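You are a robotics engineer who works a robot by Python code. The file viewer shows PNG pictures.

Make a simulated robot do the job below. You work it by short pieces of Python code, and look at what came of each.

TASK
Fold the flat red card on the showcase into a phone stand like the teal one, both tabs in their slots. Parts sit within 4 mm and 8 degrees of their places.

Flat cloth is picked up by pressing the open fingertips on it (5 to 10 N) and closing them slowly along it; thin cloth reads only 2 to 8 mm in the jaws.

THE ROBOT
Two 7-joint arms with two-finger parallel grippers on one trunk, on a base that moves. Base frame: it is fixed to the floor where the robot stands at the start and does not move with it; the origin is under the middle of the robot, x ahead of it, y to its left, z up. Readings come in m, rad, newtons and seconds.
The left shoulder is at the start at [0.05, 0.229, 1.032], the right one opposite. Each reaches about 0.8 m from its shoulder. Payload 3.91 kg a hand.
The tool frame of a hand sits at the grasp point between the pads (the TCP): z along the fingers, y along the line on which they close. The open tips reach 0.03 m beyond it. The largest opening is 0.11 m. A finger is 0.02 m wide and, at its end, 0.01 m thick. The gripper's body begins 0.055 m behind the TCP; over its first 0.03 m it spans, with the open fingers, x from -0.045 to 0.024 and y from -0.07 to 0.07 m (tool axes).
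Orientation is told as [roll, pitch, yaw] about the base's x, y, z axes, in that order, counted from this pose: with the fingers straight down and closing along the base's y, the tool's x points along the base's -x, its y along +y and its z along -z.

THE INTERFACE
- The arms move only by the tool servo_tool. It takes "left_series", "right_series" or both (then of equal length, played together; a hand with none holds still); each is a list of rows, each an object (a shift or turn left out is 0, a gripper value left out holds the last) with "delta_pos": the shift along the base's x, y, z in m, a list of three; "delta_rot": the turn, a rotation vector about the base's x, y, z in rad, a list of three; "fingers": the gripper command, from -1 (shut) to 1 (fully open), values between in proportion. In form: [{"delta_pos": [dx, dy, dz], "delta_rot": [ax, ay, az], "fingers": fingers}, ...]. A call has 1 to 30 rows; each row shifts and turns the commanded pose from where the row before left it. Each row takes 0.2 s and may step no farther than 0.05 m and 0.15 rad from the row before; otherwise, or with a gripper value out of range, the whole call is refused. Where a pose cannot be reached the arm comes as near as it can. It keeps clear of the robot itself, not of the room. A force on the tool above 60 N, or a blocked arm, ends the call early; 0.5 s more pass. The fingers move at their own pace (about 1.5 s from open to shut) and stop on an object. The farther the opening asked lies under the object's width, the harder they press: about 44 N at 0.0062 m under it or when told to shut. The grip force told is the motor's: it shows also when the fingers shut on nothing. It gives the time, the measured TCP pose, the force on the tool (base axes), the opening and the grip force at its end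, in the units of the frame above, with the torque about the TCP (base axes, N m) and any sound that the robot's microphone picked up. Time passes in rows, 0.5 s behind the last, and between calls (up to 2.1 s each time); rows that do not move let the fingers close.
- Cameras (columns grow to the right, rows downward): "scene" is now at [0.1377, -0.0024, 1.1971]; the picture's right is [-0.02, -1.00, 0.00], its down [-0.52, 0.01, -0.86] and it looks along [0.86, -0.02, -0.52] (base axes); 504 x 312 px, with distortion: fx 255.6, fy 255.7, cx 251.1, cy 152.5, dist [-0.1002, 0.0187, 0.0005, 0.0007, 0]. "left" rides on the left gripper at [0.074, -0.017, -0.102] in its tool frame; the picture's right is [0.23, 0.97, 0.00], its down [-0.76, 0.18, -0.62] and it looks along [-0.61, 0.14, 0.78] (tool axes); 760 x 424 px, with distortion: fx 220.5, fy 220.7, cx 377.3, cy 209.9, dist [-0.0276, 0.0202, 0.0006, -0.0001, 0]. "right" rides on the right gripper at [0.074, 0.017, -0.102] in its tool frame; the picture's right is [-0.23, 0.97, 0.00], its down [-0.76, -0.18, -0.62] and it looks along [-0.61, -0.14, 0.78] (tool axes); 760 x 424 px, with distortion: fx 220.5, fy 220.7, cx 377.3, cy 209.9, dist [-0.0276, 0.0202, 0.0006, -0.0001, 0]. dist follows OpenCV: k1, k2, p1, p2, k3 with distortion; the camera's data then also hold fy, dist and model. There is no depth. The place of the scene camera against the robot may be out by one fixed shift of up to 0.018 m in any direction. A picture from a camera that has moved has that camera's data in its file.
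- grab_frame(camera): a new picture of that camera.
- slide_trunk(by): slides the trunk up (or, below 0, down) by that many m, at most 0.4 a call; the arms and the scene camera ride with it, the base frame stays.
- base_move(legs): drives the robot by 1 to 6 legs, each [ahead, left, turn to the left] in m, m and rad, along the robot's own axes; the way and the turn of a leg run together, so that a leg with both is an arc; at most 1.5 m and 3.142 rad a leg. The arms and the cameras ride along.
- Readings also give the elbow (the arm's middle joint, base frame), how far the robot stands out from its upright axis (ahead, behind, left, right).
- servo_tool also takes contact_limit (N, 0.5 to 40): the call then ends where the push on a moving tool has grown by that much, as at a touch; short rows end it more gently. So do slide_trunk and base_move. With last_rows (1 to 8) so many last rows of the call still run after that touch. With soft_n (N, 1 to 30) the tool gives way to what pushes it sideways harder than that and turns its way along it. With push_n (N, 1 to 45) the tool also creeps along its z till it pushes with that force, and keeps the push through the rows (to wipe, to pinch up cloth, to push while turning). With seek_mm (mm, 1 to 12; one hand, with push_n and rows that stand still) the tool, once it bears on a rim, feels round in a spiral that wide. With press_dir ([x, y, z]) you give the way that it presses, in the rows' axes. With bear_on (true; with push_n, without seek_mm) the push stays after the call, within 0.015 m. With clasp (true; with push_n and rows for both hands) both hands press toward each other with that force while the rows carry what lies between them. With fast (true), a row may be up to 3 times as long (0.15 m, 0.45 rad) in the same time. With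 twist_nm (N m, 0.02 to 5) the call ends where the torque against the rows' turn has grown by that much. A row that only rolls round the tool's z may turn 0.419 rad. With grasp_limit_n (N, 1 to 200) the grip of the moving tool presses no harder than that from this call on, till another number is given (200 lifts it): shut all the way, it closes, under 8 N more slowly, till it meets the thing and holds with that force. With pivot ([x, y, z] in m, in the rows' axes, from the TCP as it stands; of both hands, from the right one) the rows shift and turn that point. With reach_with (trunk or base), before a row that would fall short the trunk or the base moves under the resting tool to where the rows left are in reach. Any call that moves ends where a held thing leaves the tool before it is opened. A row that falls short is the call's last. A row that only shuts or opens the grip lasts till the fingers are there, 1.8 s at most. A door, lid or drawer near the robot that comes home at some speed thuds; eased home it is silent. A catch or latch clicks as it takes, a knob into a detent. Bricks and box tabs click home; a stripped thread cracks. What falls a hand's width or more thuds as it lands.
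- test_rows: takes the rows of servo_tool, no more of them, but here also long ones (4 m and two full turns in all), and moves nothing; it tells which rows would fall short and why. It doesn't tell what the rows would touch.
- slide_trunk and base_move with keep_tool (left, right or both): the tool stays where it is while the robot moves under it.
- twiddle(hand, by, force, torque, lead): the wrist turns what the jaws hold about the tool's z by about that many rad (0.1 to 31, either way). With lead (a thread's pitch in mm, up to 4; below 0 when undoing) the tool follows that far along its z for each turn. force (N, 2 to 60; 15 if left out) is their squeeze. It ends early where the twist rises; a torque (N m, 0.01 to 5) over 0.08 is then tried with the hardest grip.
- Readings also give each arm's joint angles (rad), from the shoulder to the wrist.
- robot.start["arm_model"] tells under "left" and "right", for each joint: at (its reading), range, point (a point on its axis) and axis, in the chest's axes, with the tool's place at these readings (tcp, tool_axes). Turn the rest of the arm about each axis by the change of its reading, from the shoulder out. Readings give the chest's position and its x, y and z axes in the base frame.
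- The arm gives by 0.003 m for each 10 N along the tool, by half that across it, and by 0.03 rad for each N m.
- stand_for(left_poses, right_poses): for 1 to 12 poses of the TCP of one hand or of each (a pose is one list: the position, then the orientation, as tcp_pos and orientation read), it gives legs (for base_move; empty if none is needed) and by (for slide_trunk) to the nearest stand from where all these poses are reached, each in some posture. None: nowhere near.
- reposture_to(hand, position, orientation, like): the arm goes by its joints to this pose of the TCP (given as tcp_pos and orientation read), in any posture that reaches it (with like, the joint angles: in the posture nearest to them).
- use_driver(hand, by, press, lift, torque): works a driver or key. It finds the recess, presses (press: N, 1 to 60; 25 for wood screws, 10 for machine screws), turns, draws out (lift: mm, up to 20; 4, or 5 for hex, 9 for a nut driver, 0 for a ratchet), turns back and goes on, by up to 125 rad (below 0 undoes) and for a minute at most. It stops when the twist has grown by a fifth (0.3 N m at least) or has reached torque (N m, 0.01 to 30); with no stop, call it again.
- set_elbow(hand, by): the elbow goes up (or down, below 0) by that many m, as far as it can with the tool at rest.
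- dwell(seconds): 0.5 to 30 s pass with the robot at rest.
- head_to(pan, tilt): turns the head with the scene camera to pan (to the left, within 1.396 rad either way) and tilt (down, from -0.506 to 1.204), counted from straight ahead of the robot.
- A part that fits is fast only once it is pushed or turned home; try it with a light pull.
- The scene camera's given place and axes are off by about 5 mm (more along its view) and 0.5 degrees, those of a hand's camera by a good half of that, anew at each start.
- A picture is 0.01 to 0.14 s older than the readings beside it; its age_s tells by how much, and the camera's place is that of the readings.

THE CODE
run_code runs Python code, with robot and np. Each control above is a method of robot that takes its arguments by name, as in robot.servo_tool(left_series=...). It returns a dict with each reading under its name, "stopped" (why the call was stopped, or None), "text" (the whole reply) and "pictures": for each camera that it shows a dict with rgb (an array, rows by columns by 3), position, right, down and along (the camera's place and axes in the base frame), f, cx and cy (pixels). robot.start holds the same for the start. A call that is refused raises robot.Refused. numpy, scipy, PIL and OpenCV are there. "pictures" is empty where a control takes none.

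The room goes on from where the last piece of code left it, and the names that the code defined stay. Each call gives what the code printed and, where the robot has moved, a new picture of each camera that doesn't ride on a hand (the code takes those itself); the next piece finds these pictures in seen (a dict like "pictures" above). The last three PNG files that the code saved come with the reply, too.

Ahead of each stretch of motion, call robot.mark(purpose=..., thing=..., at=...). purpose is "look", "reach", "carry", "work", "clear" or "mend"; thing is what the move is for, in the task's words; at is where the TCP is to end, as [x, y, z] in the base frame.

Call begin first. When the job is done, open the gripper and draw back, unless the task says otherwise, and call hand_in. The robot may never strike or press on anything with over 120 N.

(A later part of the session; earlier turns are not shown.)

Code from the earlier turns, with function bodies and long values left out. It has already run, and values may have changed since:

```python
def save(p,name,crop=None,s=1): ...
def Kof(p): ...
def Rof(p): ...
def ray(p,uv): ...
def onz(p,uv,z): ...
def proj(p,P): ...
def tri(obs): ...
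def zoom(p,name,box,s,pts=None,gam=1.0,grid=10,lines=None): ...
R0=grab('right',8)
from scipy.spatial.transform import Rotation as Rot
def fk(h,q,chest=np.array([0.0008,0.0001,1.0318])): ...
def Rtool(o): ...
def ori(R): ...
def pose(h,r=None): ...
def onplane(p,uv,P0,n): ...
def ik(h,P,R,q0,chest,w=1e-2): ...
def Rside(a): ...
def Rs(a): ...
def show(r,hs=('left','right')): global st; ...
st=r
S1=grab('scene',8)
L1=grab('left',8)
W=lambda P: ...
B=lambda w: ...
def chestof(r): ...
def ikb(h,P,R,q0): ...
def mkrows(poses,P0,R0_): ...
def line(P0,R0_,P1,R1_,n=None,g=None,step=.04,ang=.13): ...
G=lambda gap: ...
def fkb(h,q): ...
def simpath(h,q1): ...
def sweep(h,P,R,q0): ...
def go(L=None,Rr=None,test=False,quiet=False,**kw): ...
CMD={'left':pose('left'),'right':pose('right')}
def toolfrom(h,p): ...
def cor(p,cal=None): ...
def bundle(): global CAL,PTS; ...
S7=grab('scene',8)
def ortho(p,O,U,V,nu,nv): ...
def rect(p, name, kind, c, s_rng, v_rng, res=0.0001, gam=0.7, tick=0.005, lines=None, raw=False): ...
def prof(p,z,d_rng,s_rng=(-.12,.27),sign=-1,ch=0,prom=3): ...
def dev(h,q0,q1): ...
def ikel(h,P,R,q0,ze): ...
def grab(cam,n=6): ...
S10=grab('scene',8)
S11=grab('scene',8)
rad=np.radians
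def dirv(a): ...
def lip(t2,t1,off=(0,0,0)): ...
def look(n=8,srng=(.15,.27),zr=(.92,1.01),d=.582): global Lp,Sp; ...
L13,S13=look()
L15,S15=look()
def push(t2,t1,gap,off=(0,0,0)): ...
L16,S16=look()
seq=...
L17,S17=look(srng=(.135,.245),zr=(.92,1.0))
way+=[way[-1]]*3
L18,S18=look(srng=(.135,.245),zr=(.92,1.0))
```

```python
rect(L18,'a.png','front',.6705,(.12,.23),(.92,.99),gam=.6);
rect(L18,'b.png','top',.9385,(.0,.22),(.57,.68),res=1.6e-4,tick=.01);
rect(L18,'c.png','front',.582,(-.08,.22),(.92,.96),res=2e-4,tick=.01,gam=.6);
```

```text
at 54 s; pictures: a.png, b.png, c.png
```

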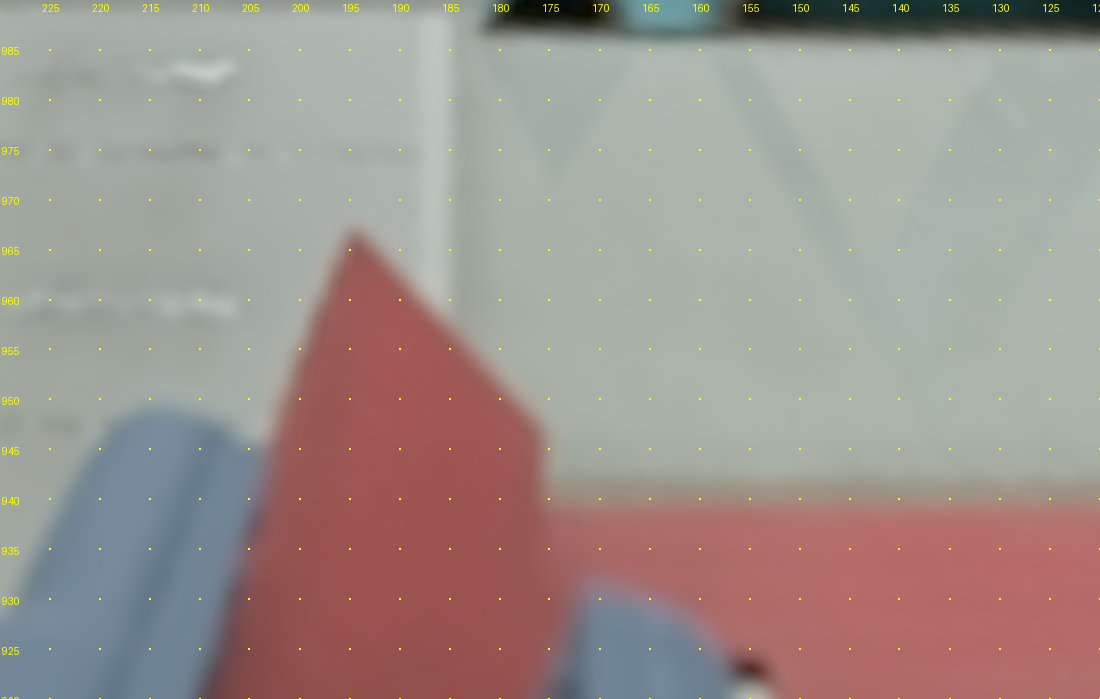

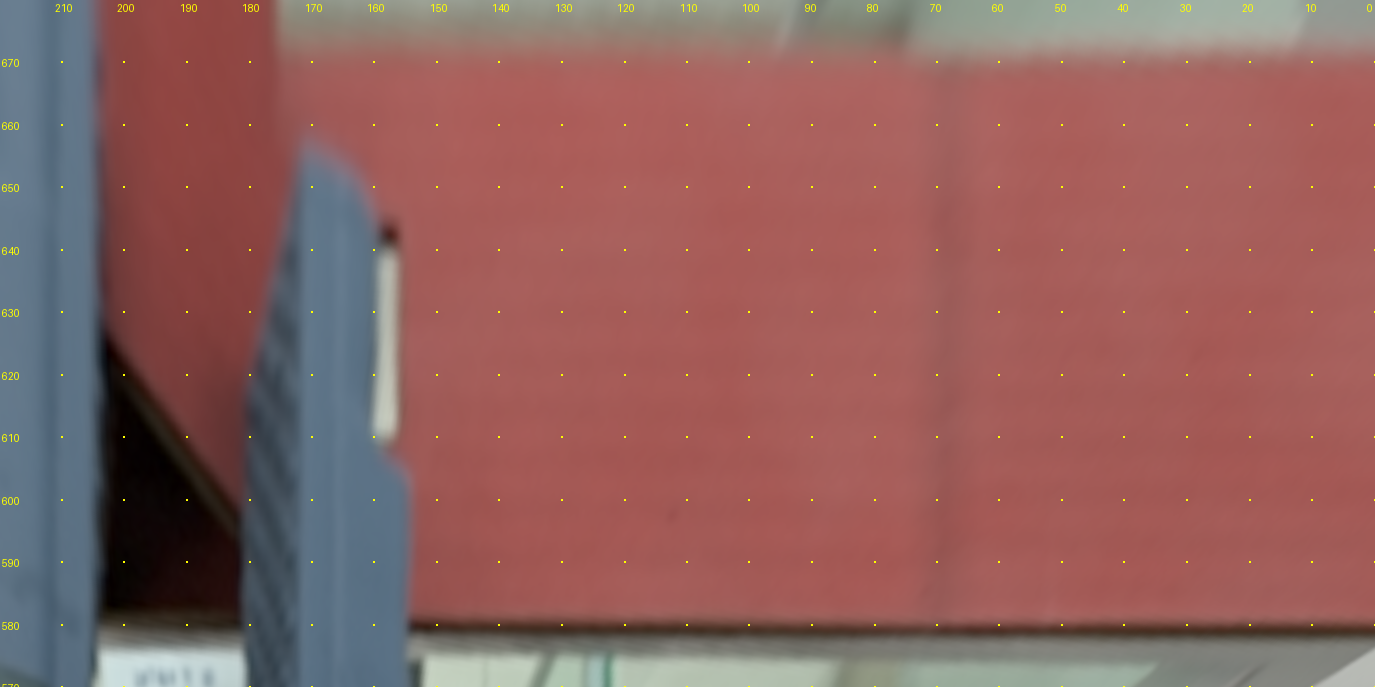

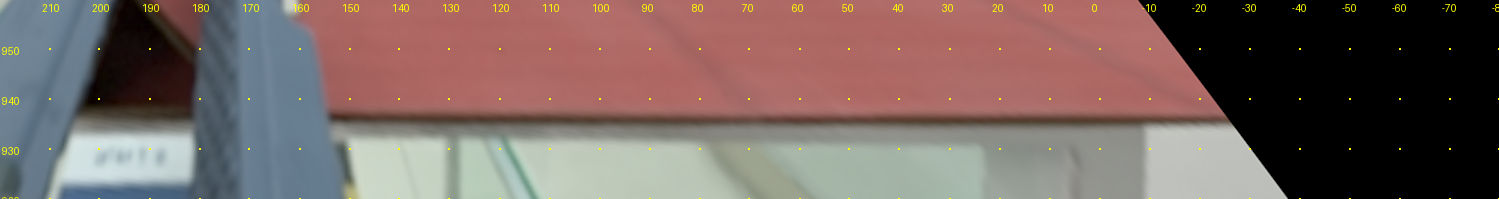

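```python
way=[push(a,120,.0195,(0,-.0006,z)) for a,z in [(114,-.0032),(116.5,-.0034),(119,-.0034),(121,-.0034)]];way+=[way[-1]]*3
r=go(L=way,contact_limit=8);print([l for l in r['text'].split('\n') if 'sound' in l or 'click' in l or 'heard' in l])
L19,S19=look(srng=(.135,.245),zr=(.92,1.0))
rect(L19,'a.png','front',.6705,(.12,.23),(.90,.99),gam=.6);
zoom(S19,'c.png',(180,118,235,168),16,gam=.6)
```

```text
t 55.5 stopped None
left [0.5885, 0.1122, 0.9621] [-1.581, 1.027, 1.443] F [1.1, -0.1, 3.8] T [-0.07, -0.12, 0.02] gap 0.0201 0.8 q [1.147, 0.607, -1.88, 1.991, -0.586, -1.538, -1.789]
right [0.5589, -0.1522, 0.9413] [1.575, -0.001, -1.692] F [1.4, 0.5, -0.5] T [-0.05, -0.08, -0.08] gap 0.0019 44.1 q [-0.059, 0.195, -0.384, 1.984, -0.89, -0.522, 2.56]
left_mean force [0.11, -0.59, 4.25]
right_mean force [0.74, 0.3, -0.14]
left joints allow a turn about the tool's z of [1.745, -5.76]
heard click
left W [0.5708 0.1818 0.9621] err [-0.0002 -0.0009  0.0014] [ 0.0027 -0.0053  0.0009]
['heard: click']
camtool [0.5698 0.1817 0.9621]
at 56 s; pictures: scene, b.png, a.png, c.png
```

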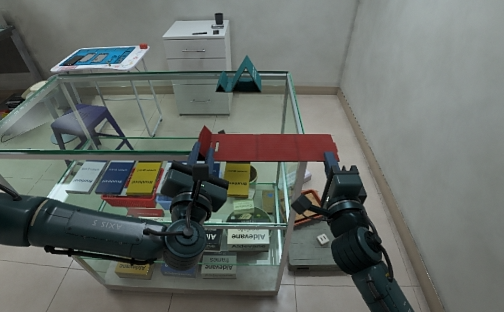

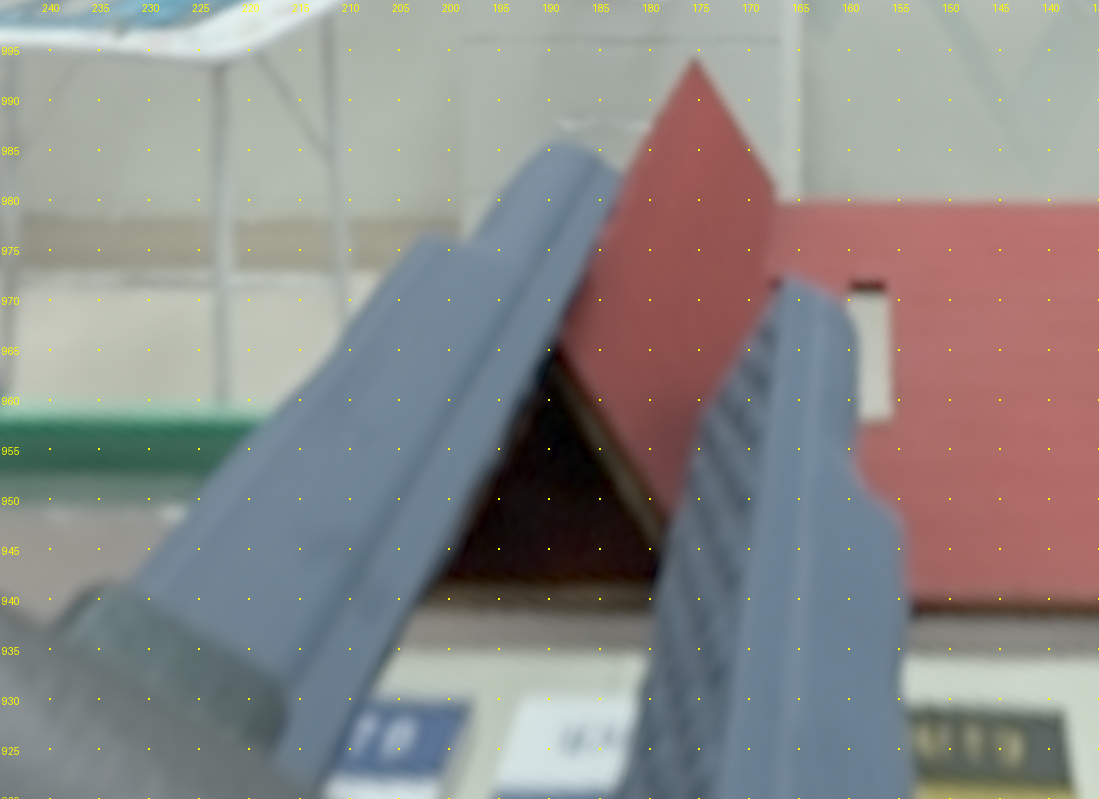

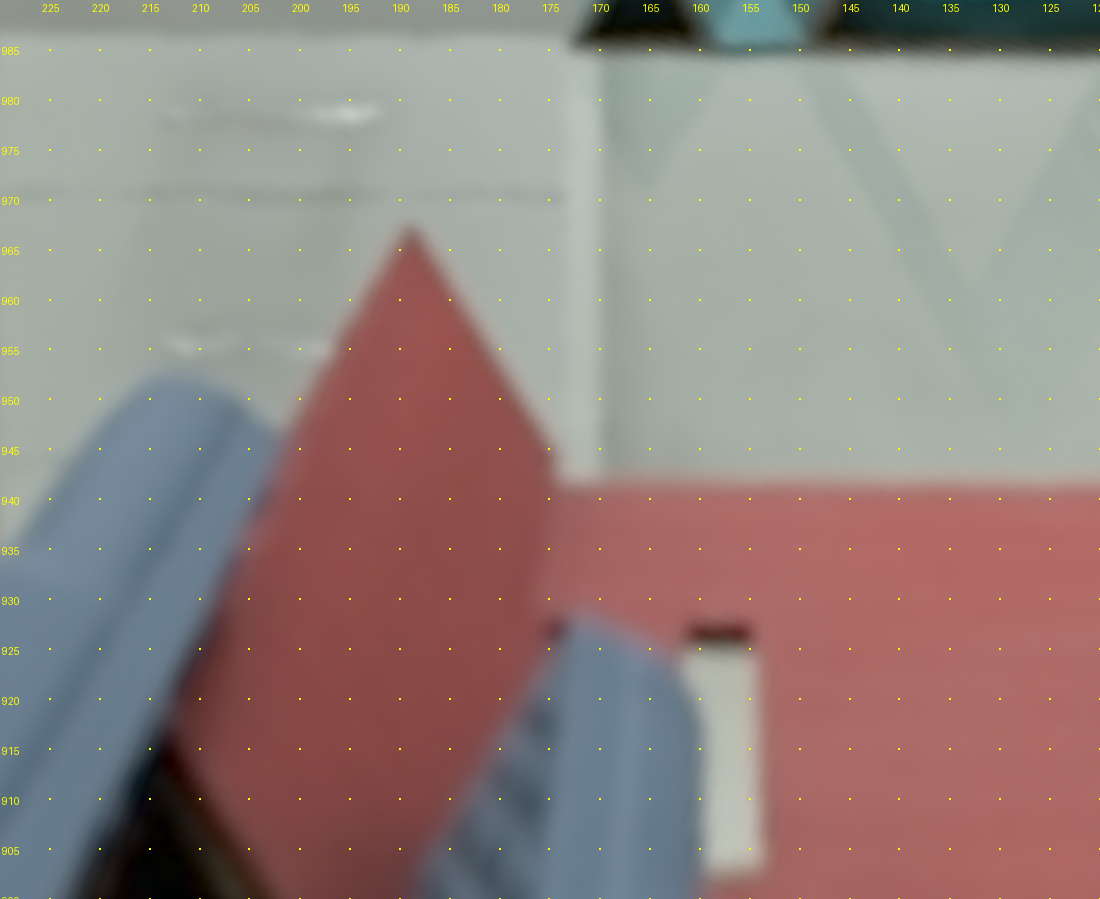

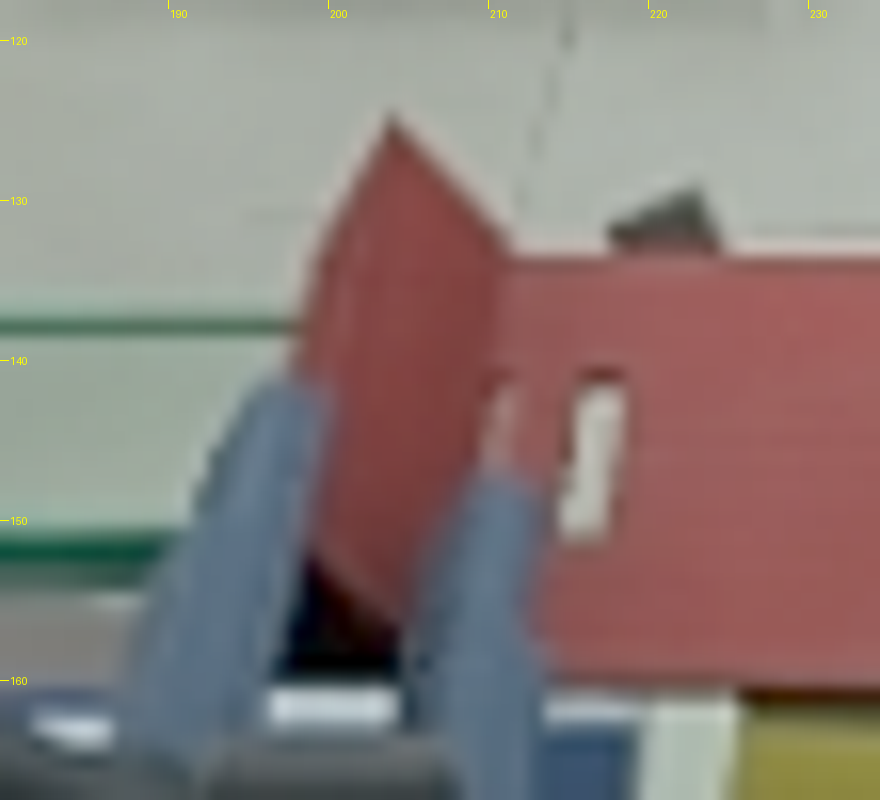

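```python
P,R=CMD['left'];up=B(dirv(rad(108)))
robot.mark(purpose='clear',thing='lip of the red card',at=(P+up*.009).tolist())
way=[(P+up*.003,R,None),(P+up*.006,R,G(.025)),(P+up*.009,R,None)]
r=go(L=way)
L20,S20=look(srng=(.135,.245),zr=(.92,1.0))
zoom(S20,'c.png',(180,118,235,168),16,gam=.6)
def Rlat(p):
    z=B(dirv(rad(180+p)));x=B(dirv(rad(90+p)));return np.array([x,np.cross(z,x),z]).T
for pitch in (45,60):
    Rg=Rlat(pitch);Pg=B([.626,.183,.953])-Rg[:,2]*.03
    q=np.array(st['left_joint angles'])
    for p_,R_,_ in line(*CMD['left'],Pg+[0,0,.04],Rg,n=8):
        q,e=ikb('left',p_,R_,q);print(pitch,q.round(2),round(e,4),W(fkb('left',q)[2][3]))
    go(L=[(Pg+[0,0,.04],Rg),(Pg,Rg)],test=True)
```

```text
t 56.4 stopped None
left [0.5882, 0.1111, 0.9697] [-1.562, 1.028, 1.459] F [0.4, -0.5, -0.3] T [0.01, 0.01, 0.02] gap 0.0252 0.0 q [1.159, 0.611, -1.868, 2.011, -0.562, -1.539, -1.808]
right [0.5589, -0.1521, 0.9412] [1.572, 0.001, -1.689] F [-0.3, -1.0, 0.5] T [-0.01, -0.01, -0.02] gap 0.0019 43.7 q [-0.058, 0.201, -0.387, 1.986, -0.881, -0.524, 2.557]
left joints allow a turn about the tool's z of [1.745, -5.76]
left W [0.5707 0.1807 0.9697] err [-0.0003  0.0007  0.0004] [0.0017 0.0045 0.0007]
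camtool [0.5689 0.1805 0.97  ]
45 [ 1.25  0.72 -1.88  2.08 -0.44 -1.29 -1.84] 0.0 [0.3458 0.4916 1.0987]
45 [ 1.37  0.82 -1.89  2.1  -0.28 -1.01 -1.89] 0.0 [0.334  0.5149 1.1289]
45 [ 1.51  0.88 -1.95  2.07 -0.08 -0.72 -1.98] 0.0 [0.3249 0.529  1.1611]
45 [ 1.73  0.87 -2.12  2.    0.15 -0.42 -2.08] 0.0 [0.3248 0.5286 1.2054]
45 [ 2.    0.76 -2.4   1.87  0.28 -0.08 -2.03] 0.0 [0.3341 0.5046 1.2645]
45 [ 2.11  0.62 -2.57  1.71  0.26  0.27 -1.91] 0.0 [0.3452 0.4728 1.299 ]
45 [ 2.08  0.55 -2.57  1.51  0.11  0.6  -1.75] 0.0 [0.3579 0.4545 1.2986]
45 [ 2.02  0.46 -2.57  1.28  0.09  0.93 -1.72] 0.0 [0.3763 0.4287 1.2896]
every row is in reach
60 [ 1.26  0.71 -1.87  2.08 -0.39 -1.31 -1.88] 0.0 [0.3485 0.4889 1.1002]
60 [ 1.39  0.79 -1.88  2.11 -0.18 -1.07 -1.98] 0.0 [0.3402 0.5093 1.133 ]
60 [ 1.55  0.84 -1.94  2.09  0.1  -0.81 -2.13] 0.0 [0.3343 0.5205 1.1693]
60 [ 1.78  0.82 -2.11  2.01  0.45 -0.55 -2.34] 0.0 [0.3349 0.5171 1.2179]
60 [ 2.15  0.59 -2.54  1.89  0.74 -0.15 -2.34] 0.0 [0.3442 0.4647 1.3117]
60 [ 2.18  0.53 -2.57  1.86  1.41 -0.12 -3.  ] 0.0395 [0.3481 0.4493 1.3227]
60 [ 2.18  0.49 -2.57  1.89  1.41 -0.15 -3.  ] 0.0946 [0.3523 0.4386 1.3265]
60 [ 2.18  0.45 -2.57  1.92  1.41 -0.17 -3.  ] 0.1496 [0.3561 0.4282 1.3297]
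left hand would fall short: row 1, 2 (row 1: joint 3, 7 at its end (1 is at the shoulder); short by 0.027 m and 0.559 rad; another posture of the arm reaches the last pose; with reach_with the robot looks for a place from which the rows are in reach)
at 56 s; pictures: scene, a.png, b.png, c.png
```

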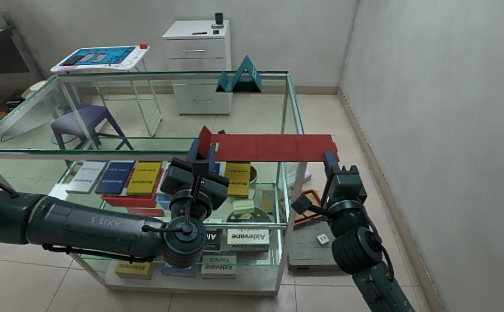

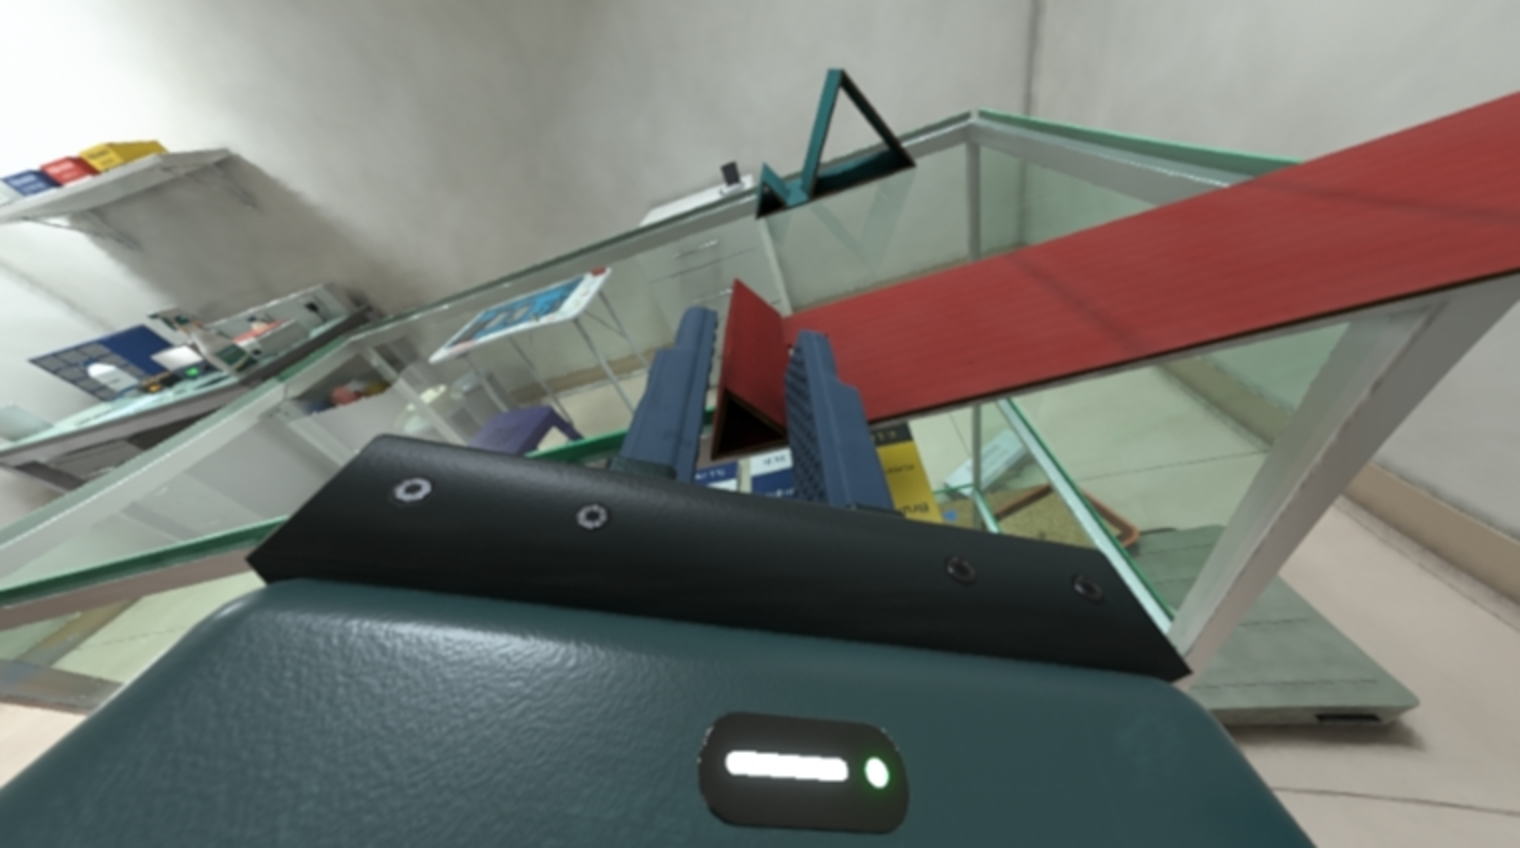

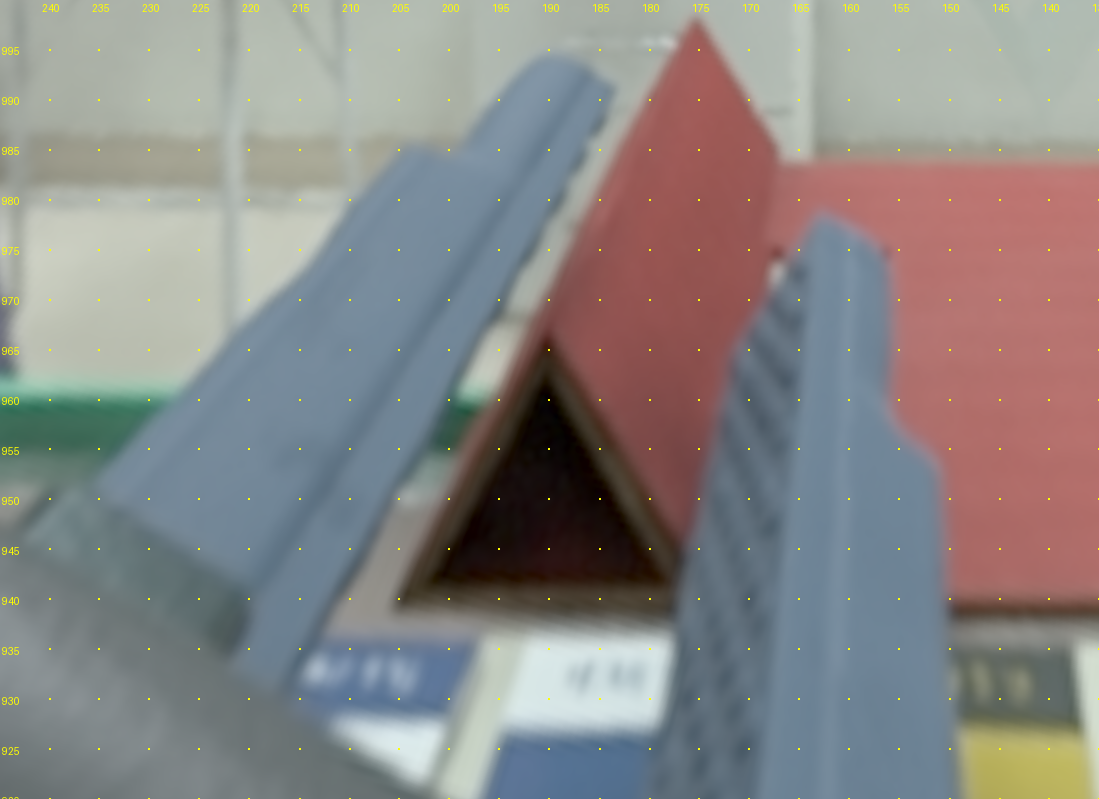

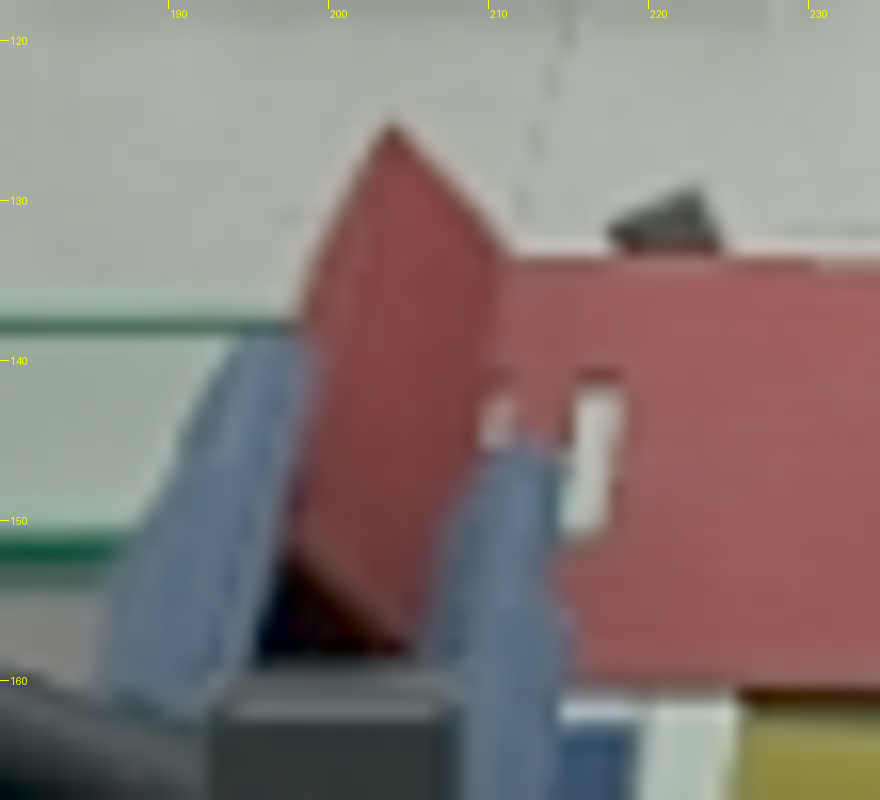

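```python
PIT=35;Rg=Rlat(PIT);Pg=B([.6262,.183,.9535])-Rg[:,2]*.03
Ppre=Pg-Rg[:,2]*.028+[0,0,.008]
P,R=CMD['left'];rv=Rot.from_matrix(Rg@R.T).as_rotvec();N=18;wl=[]
for i in range(1,N+1):
    t=np.clip((i-1.5)/(N-1.5),0,1)
    p=P+(Ppre-P)*t;p[2]=np.interp(i,[0,1,2,3,5,13,N],[P[2],.982,.996,1.007,1.015,1.015,Ppre[2]])
    wl.append((p,Rot.from_rotvec(rv*t).as_matrix()@R,1 if i>=7 else None))
q=np.array(st['left_joint angles'])
for p_,R_,_ in wl:
    q,e=ikb('left',p_,R_,q);low=min((p_+R_@np.array(c))[2] for c in [(-.01,.065,.03),(-.01,-.065,.03)])
    bc=[W(p_+R_@np.array(c)) for c in [(-.045,.07,-.055),(-.045,-.07,-.055)]]
    print(q.round(2),round(e,4),W(fkb('left',q)[2][3]).round(2),'tip',round(low,3),bc[0].round(3),bc[1].round(3))
GR=.0635;wR=W(CMD['right'][0]);C3=np.array([wR[0],wR[1]+GR+.0897,.9402]);print(wR,C3)
def big(t3,t4,off=(0,0,0)):
    w=C3+.0897*dirv(rad(180-t3))+GR*dirv(rad(180-t3-t4))+off
    return B(w),Rside(-rad(t3+t4)),None
wr=[big(1.0*min(1,3*t),95*t) for t in np.arange(1,N+1)/N]
go(L=wl,Rr=wr,test=True)
go(Rr=[big(1,50),big(1,95),big(40,110),big(80,118),big(120,120)],test=True)
```

```text
[ 1.18  0.61 -1.85  2.04 -0.54 -1.55 -1.83] 0.0 [0.36 0.46 1.08] tip 0.94 [0.516 0.143 0.907] [0.516 0.263 0.979]
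[ 1.22  0.66 -1.84  2.09 -0.49 -1.49 -1.85] 0.0 [0.35 0.48 1.09] tip 0.953 [0.514 0.147 0.923] [0.521 0.267 0.995]
[ 1.28  0.73 -1.83  2.13 -0.41 -1.36 -1.87] 0.0 [0.35 0.49 1.11] tip 0.963 [0.511 0.155 0.937] [0.531 0.274 1.009]
[ 1.33  0.79 -1.83  2.15 -0.35 -1.22 -1.88] 0.0 [0.34 0.51 1.12] tip 0.966 [0.509 0.164 0.944] [0.542 0.28  1.015]
[ 1.38  0.85 -1.84  2.16 -0.28 -1.07 -1.9 ] 0.0 [0.33 0.52 1.13] tip 0.969 [0.507 0.173 0.952] [0.553 0.286 1.021]
[ 1.42  0.9  -1.85  2.15 -0.22 -0.91 -1.92] 0.0 [0.32 0.53 1.14] tip 0.969 [0.506 0.183 0.956] [0.565 0.291 1.023]
[ 1.48  0.94 -1.87  2.13 -0.14 -0.75 -1.95] 0.0 [0.31 0.54 1.16] tip 0.969 [0.506 0.192 0.96 ] [0.576 0.295 1.024]
[ 1.54  0.96 -1.9   2.09 -0.06 -0.59 -1.99] 0.0 [0.31 0.55 1.17] tip 0.969 [0.507 0.202 0.965] [0.588 0.299 1.025]
[ 1.62  0.97 -1.97  2.05  0.04 -0.44 -2.04] 0.0 [0.3  0.55 1.18] tip 0.97 [0.508 0.212 0.969] [0.6   0.302 1.025]
[ 1.74  0.96 -2.08  1.99  0.13 -0.28 -2.07] 0.0 [0.3  0.55 1.2 ] tip 0.971 [0.51  0.223 0.974] [0.611 0.305 1.025]
[ 1.86  0.93 -2.21  1.93  0.19 -0.11 -2.06] 0.0 [0.31 0.54 1.23] tip 0.972 [0.513 0.233 0.978] [0.623 0.306 1.025]
[ 1.95  0.88 -2.32  1.85  0.21  0.05 -2.03] 0.0 [0.31 0.53 1.25] tip 0.974 [0.517 0.243 0.983] [0.635 0.307 1.024]
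[ 2.    0.82 -2.4   1.77  0.21  0.22 -1.98] 0.0 [0.32 0.52 1.26] tip 0.976 [0.522 0.254 0.988] [0.646 0.308 1.022]
[ 2.01  0.78 -2.44  1.68  0.19  0.38 -1.94] 0.0 [0.33 0.51 1.26] tip 0.974 [0.527 0.264 0.988] [0.657 0.308 1.017]
[ 1.99  0.73 -2.46  1.57  0.18  0.53 -1.92] 0.0 [0.34 0.5  1.27] tip 0.972 [0.533 0.274 0.989] [0.667 0.307 1.01 ]
[ 1.97  0.68 -2.47  1.46  0.17  0.69 -1.9 ] 0.0 [0.35 0.49 1.26] tip 0.971 [0.54  0.283 0.989] [0.678 0.305 1.004]
[ 1.93  0.63 -2.48  1.34  0.16  0.85 -1.88] 0.0 [0.36 0.47 1.26] tip 0.97 [0.548 0.292 0.99 ] [0.687 0.304 0.997]
[ 1.88  0.58 -2.47  1.21  0.15  1.01 -1.87] 0.0 [0.37 0.46 1.25] tip 0.969 [0.556 0.301 0.989] [0.696 0.301 0.989]
[ 0.572  -0.084   0.9398] [0.572  0.0692 0.9402]
every row is in reach
right hand would fall short: row 5 (row 5: the arm would meet the other arm; short by 0.05 m and 0.646 rad; the last pose is in reach with the trunk moved by 0.1 m; with reach_with the robot looks for a place from which the rows are in reach)
at 56 s; pictures: scene
```

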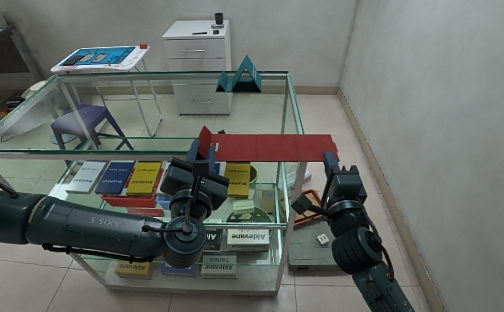

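```python
wl=[]
for i in range(1,N+1):
    t=np.clip((i-1.5)/(N-1.5),0,1)
    p=P+(Ppre-P)*t;p[2]=np.interp(i,[0,1,2,3,5,8,13,N],[P[2],.982,.996,1.007,1.018,1.025,1.025,Ppre[2]])
    wl.append((p,Rot.from_rotvec(rv*t).as_matrix()@R,1 if i>=10 else None))
robot.mark(purpose='work',thing='long end of the red card: fold its outer crease (left hand goes to steady the lip)',at=wr[-1][0].tolist())
r=go(L=wl,Rr=wr)
def look2(n=8,srng=(-.06,.1),zr=(.92,1.04),d=.5825,res=1.3e-4):
    Lp=grab('left',n);Sp=grab('scene',n);Rp=grab('right',n)
    print('camtool',W(toolfrom('left',Lp)[0]),W(toolfrom('right',Rp)[0]))
    save(Lp,'a.png',s=2)
    rect(Rp,'b.png','front',d,srng,zr,gam=.6,res=res);
    zoom(Sp,'c.png',(120,80,330,190),7)
    return Lp,Sp,Rp
L21,S21,R21=look2()
```

```text
t 60.6 stopped None
left [0.648, 0.1519, 0.9941] [0.001, 0.959, 1.453] F [-0.1, 0.1, 0.5] T [0.02, -0.02, -0.01] gap 0.1097 0.0 q [1.824, 0.628, -2.335, 1.216, 0.0, 0.998, -1.785]
right [0.5654, -0.0818, 1.006] [-1.56, -1.465, 1.439] F [0.3, -0.4, 0.8] T [0.07, -0.03, 0.0] gap 0.0019 43.8 q [0.415, 0.412, -0.944, 2.053, -0.792, -1.141, 1.086]
left joints allow a turn about the tool's z of [1.571, -4.887]
right joints allow a turn about the tool's z of [1.92, -5.411]
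left W [0.6252 0.2284 0.9941] err [-0.001  -0.0021 -0.0007] [0.0009 0.0006 0.0014]
right W [ 0.5711 -0.0135  1.006 ] err [-0.0009  0.0003  0.0011] [-0.0011  0.0011 -0.0011]
camtool [0.6248 0.23   0.9944] [ 0.5714 -0.0131  1.006 ]
at 61 s; pictures: scene, a.png, b.png, c.png
```

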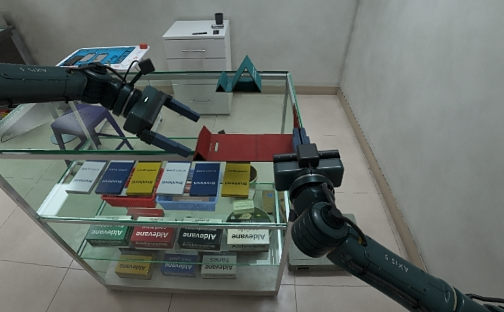

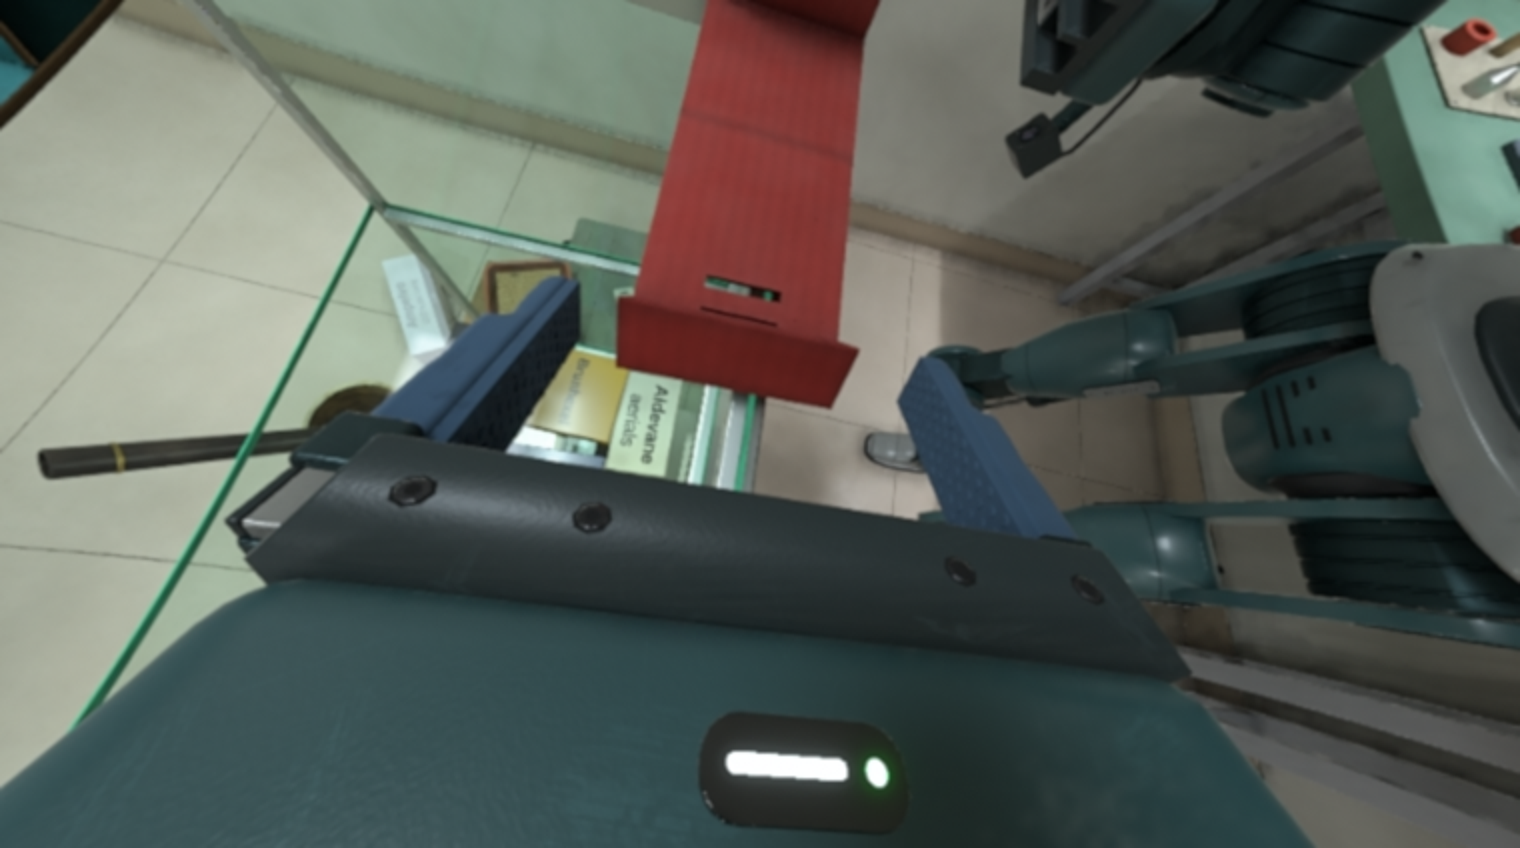

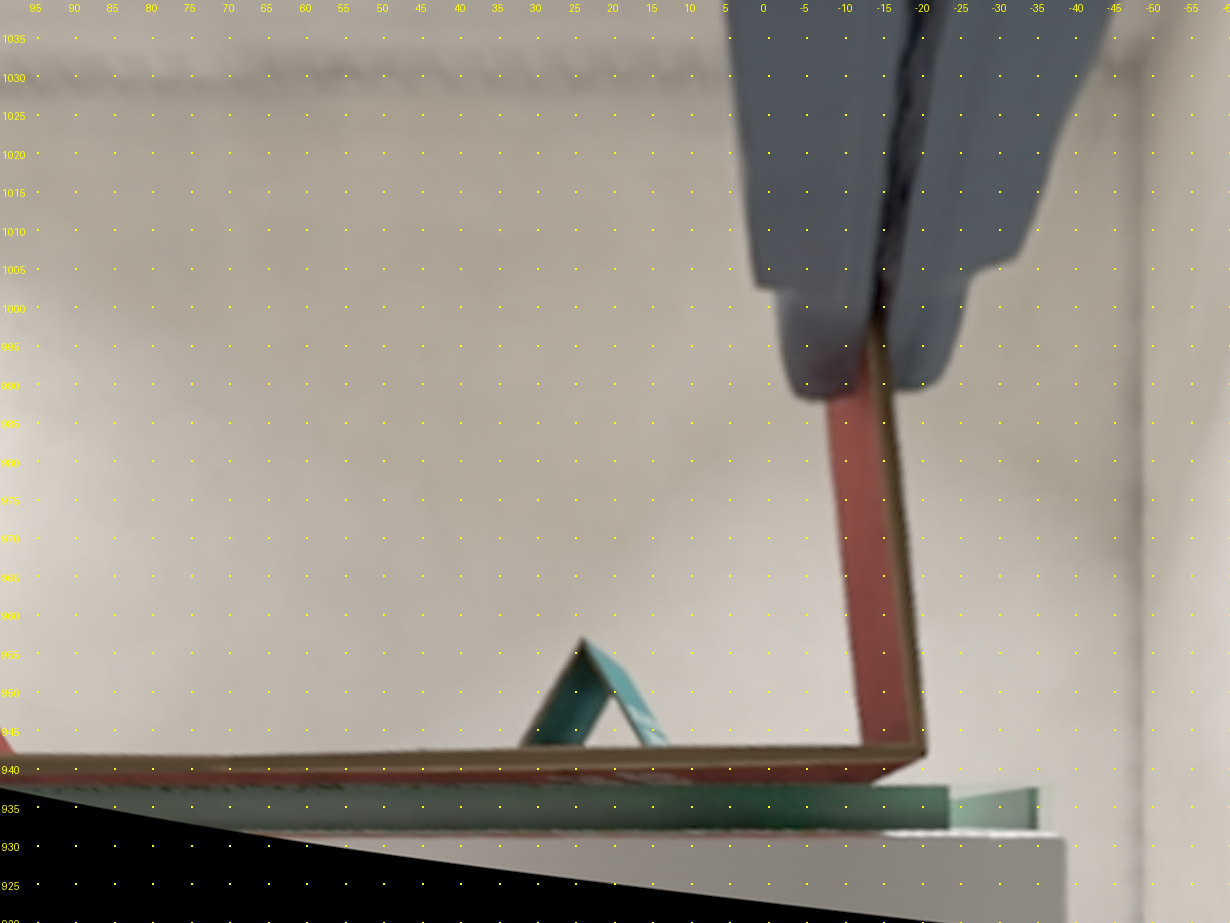

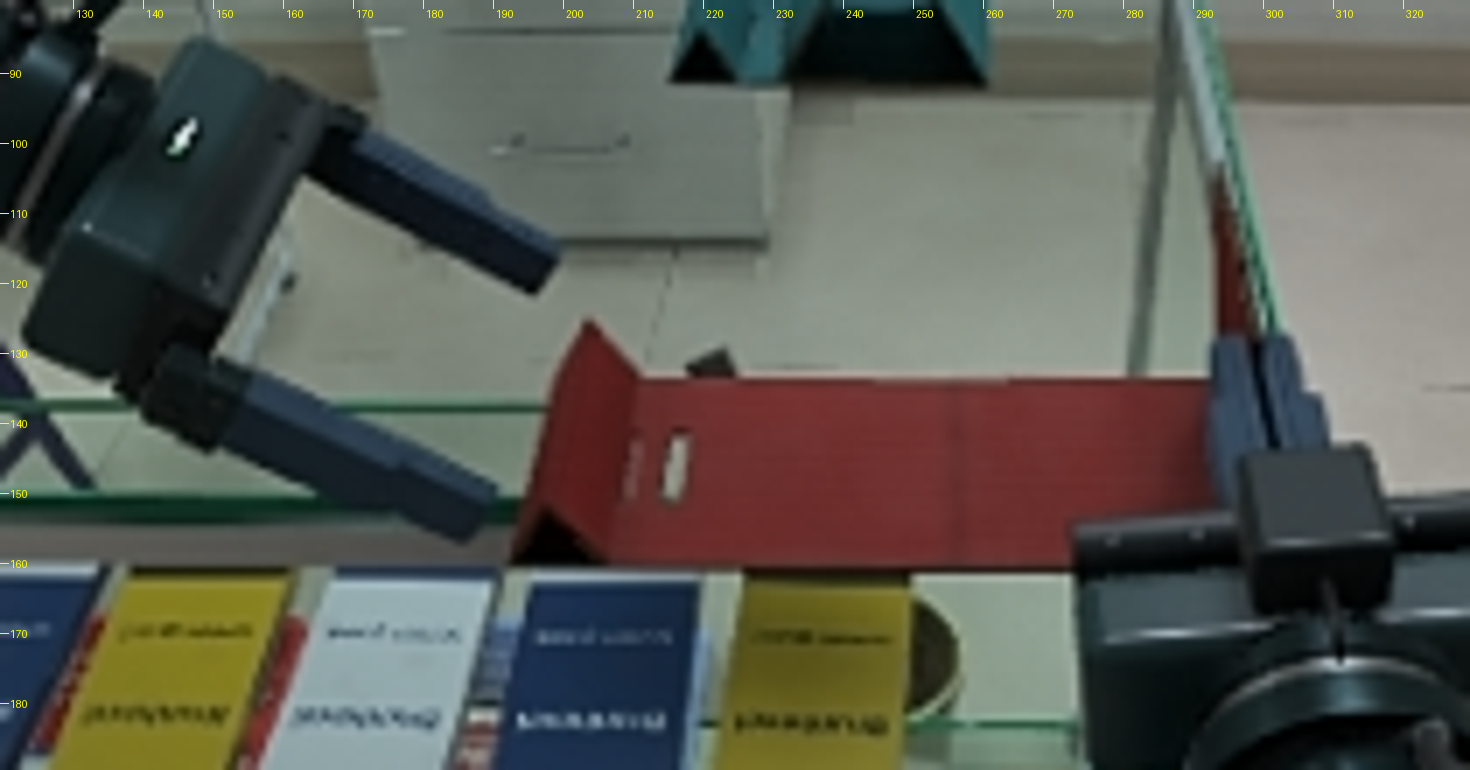

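```python
rect(L21,'a.png','top',.9408,(-.03,.22),(.56,.69),res=1.7e-4,tick=.01);
for uv,z in [((309,147.3),.967),((429,174.5),.967),((308.3,183),.9405),((415.8,203.3),.9405)]: print(W(onz(cor(L21),uv,z)))
```

```text
[0.6723 0.1921 0.967 ]
[0.5831 0.1934 0.967 ]
[0.672  0.2082 0.9405]
[0.5826 0.208  0.9405]
at 61 s; pictures: a.png
```

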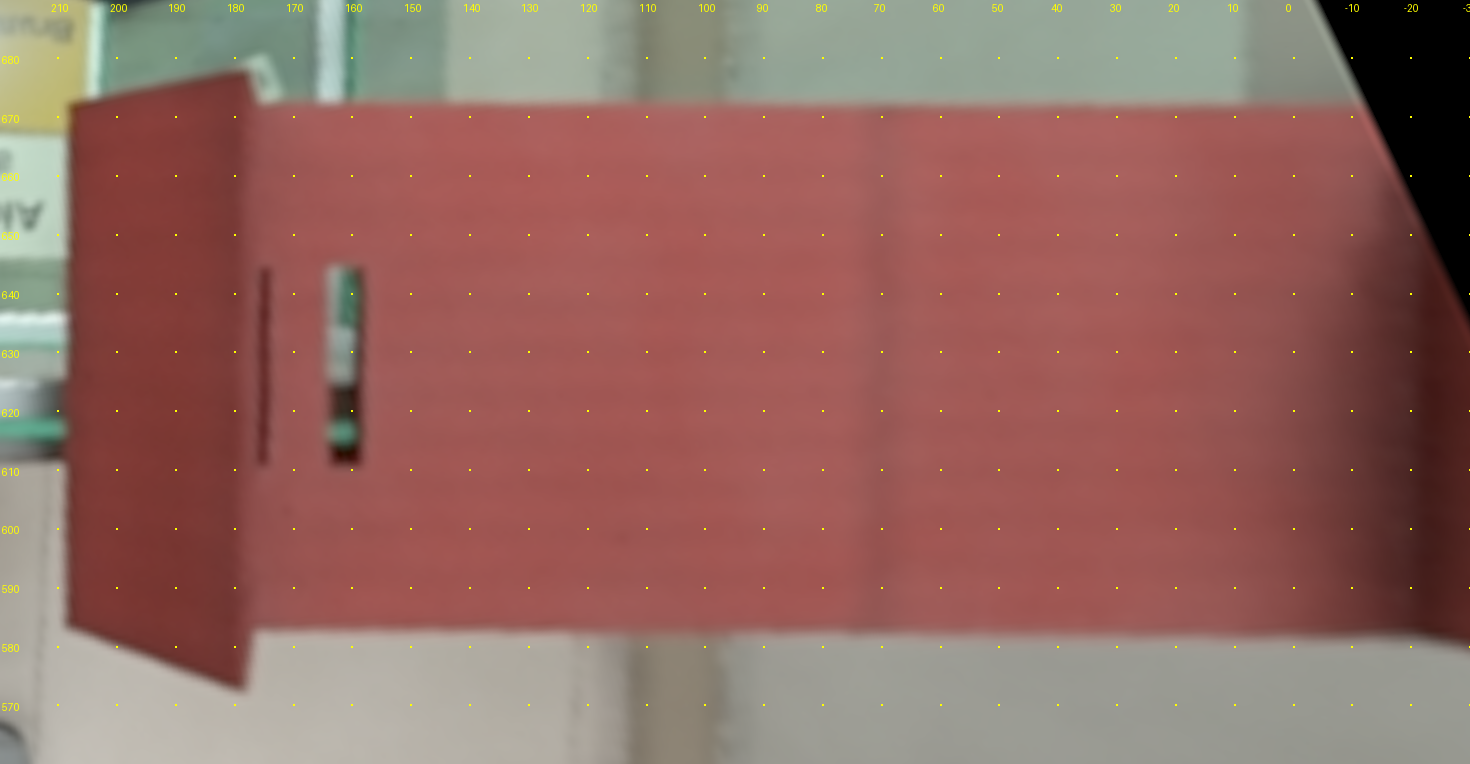

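```python
Pg=B([.6283,.1845,.954])-Rg[:,2]*.03
robot.mark(purpose='reach',thing='lip of the red card (to steady the base)',at=Pg.tolist())
r=go(L=line(*CMD['left'],Pg,Rg,n=4,g=G(.101)),quiet=True)
r=go(L=[(Pg,Rg,-1)]*4,grasp_limit_n=15)
L22,S22,R22=look2()
rect(L22,'b.png','top',.9408,(-.03,.22),(.56,.69),res=1.7e-4,tick=.01);
GR=.0639
go(Rr=[big(20,105),big(40,110),big(80,118),big(121,120)],test=True)
```

```text
t 61.9 stopped None
left [0.6494, 0.1334, 0.9713] [0.003, 0.959, 1.451] F [-0.3, 0.4, 0.4] T [-0.01, 0.0, 0.01] gap 0.1004 0.1 q [1.709, 0.614, -2.203, 1.183, -0.11, 0.963, -1.738]
left joints allow a turn about the tool's z of [1.571, -4.887]
left W [0.6288 0.2102 0.9713] err [0.0005 0.0011 0.0001] [ 0.0009  0.0017 -0.0023]
t 63.6 stopped None
left [0.6492, 0.1333, 0.9714] [0.003, 0.959, 1.451] F [-0.8, 0.5, 0.3] T [-0.02, 0.01, 0.03] gap 0.0896 12.1 q [1.709, 0.616, -2.203, 1.187, -0.11, 0.962, -1.738]
right [0.5654, -0.0818, 1.0059] [-1.559, -1.465, 1.438] F [-0.4, -0.3, 0.3] T [0.04, -0.02, -0.02] gap 0.0019 43.7 q [0.415, 0.412, -0.944, 2.051, -0.794, -1.14, 1.087]
left_mean force [-0.02, 0.15, -0.06]
right_mean force [-0.01, 0.12, 0.57]
left joints allow a turn about the tool's z of [1.571, -4.887]
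left W [0.6286 0.2101 0.9714] err [0.0003 0.001  0.0002] [ 0.0009  0.0017 -0.0023]
camtool [0.6276 0.2103 0.9714] [ 0.5714 -0.0131  1.006 ]
every row is in reach
at 64 s; pictures: scene, a.png, c.png, b.png
```

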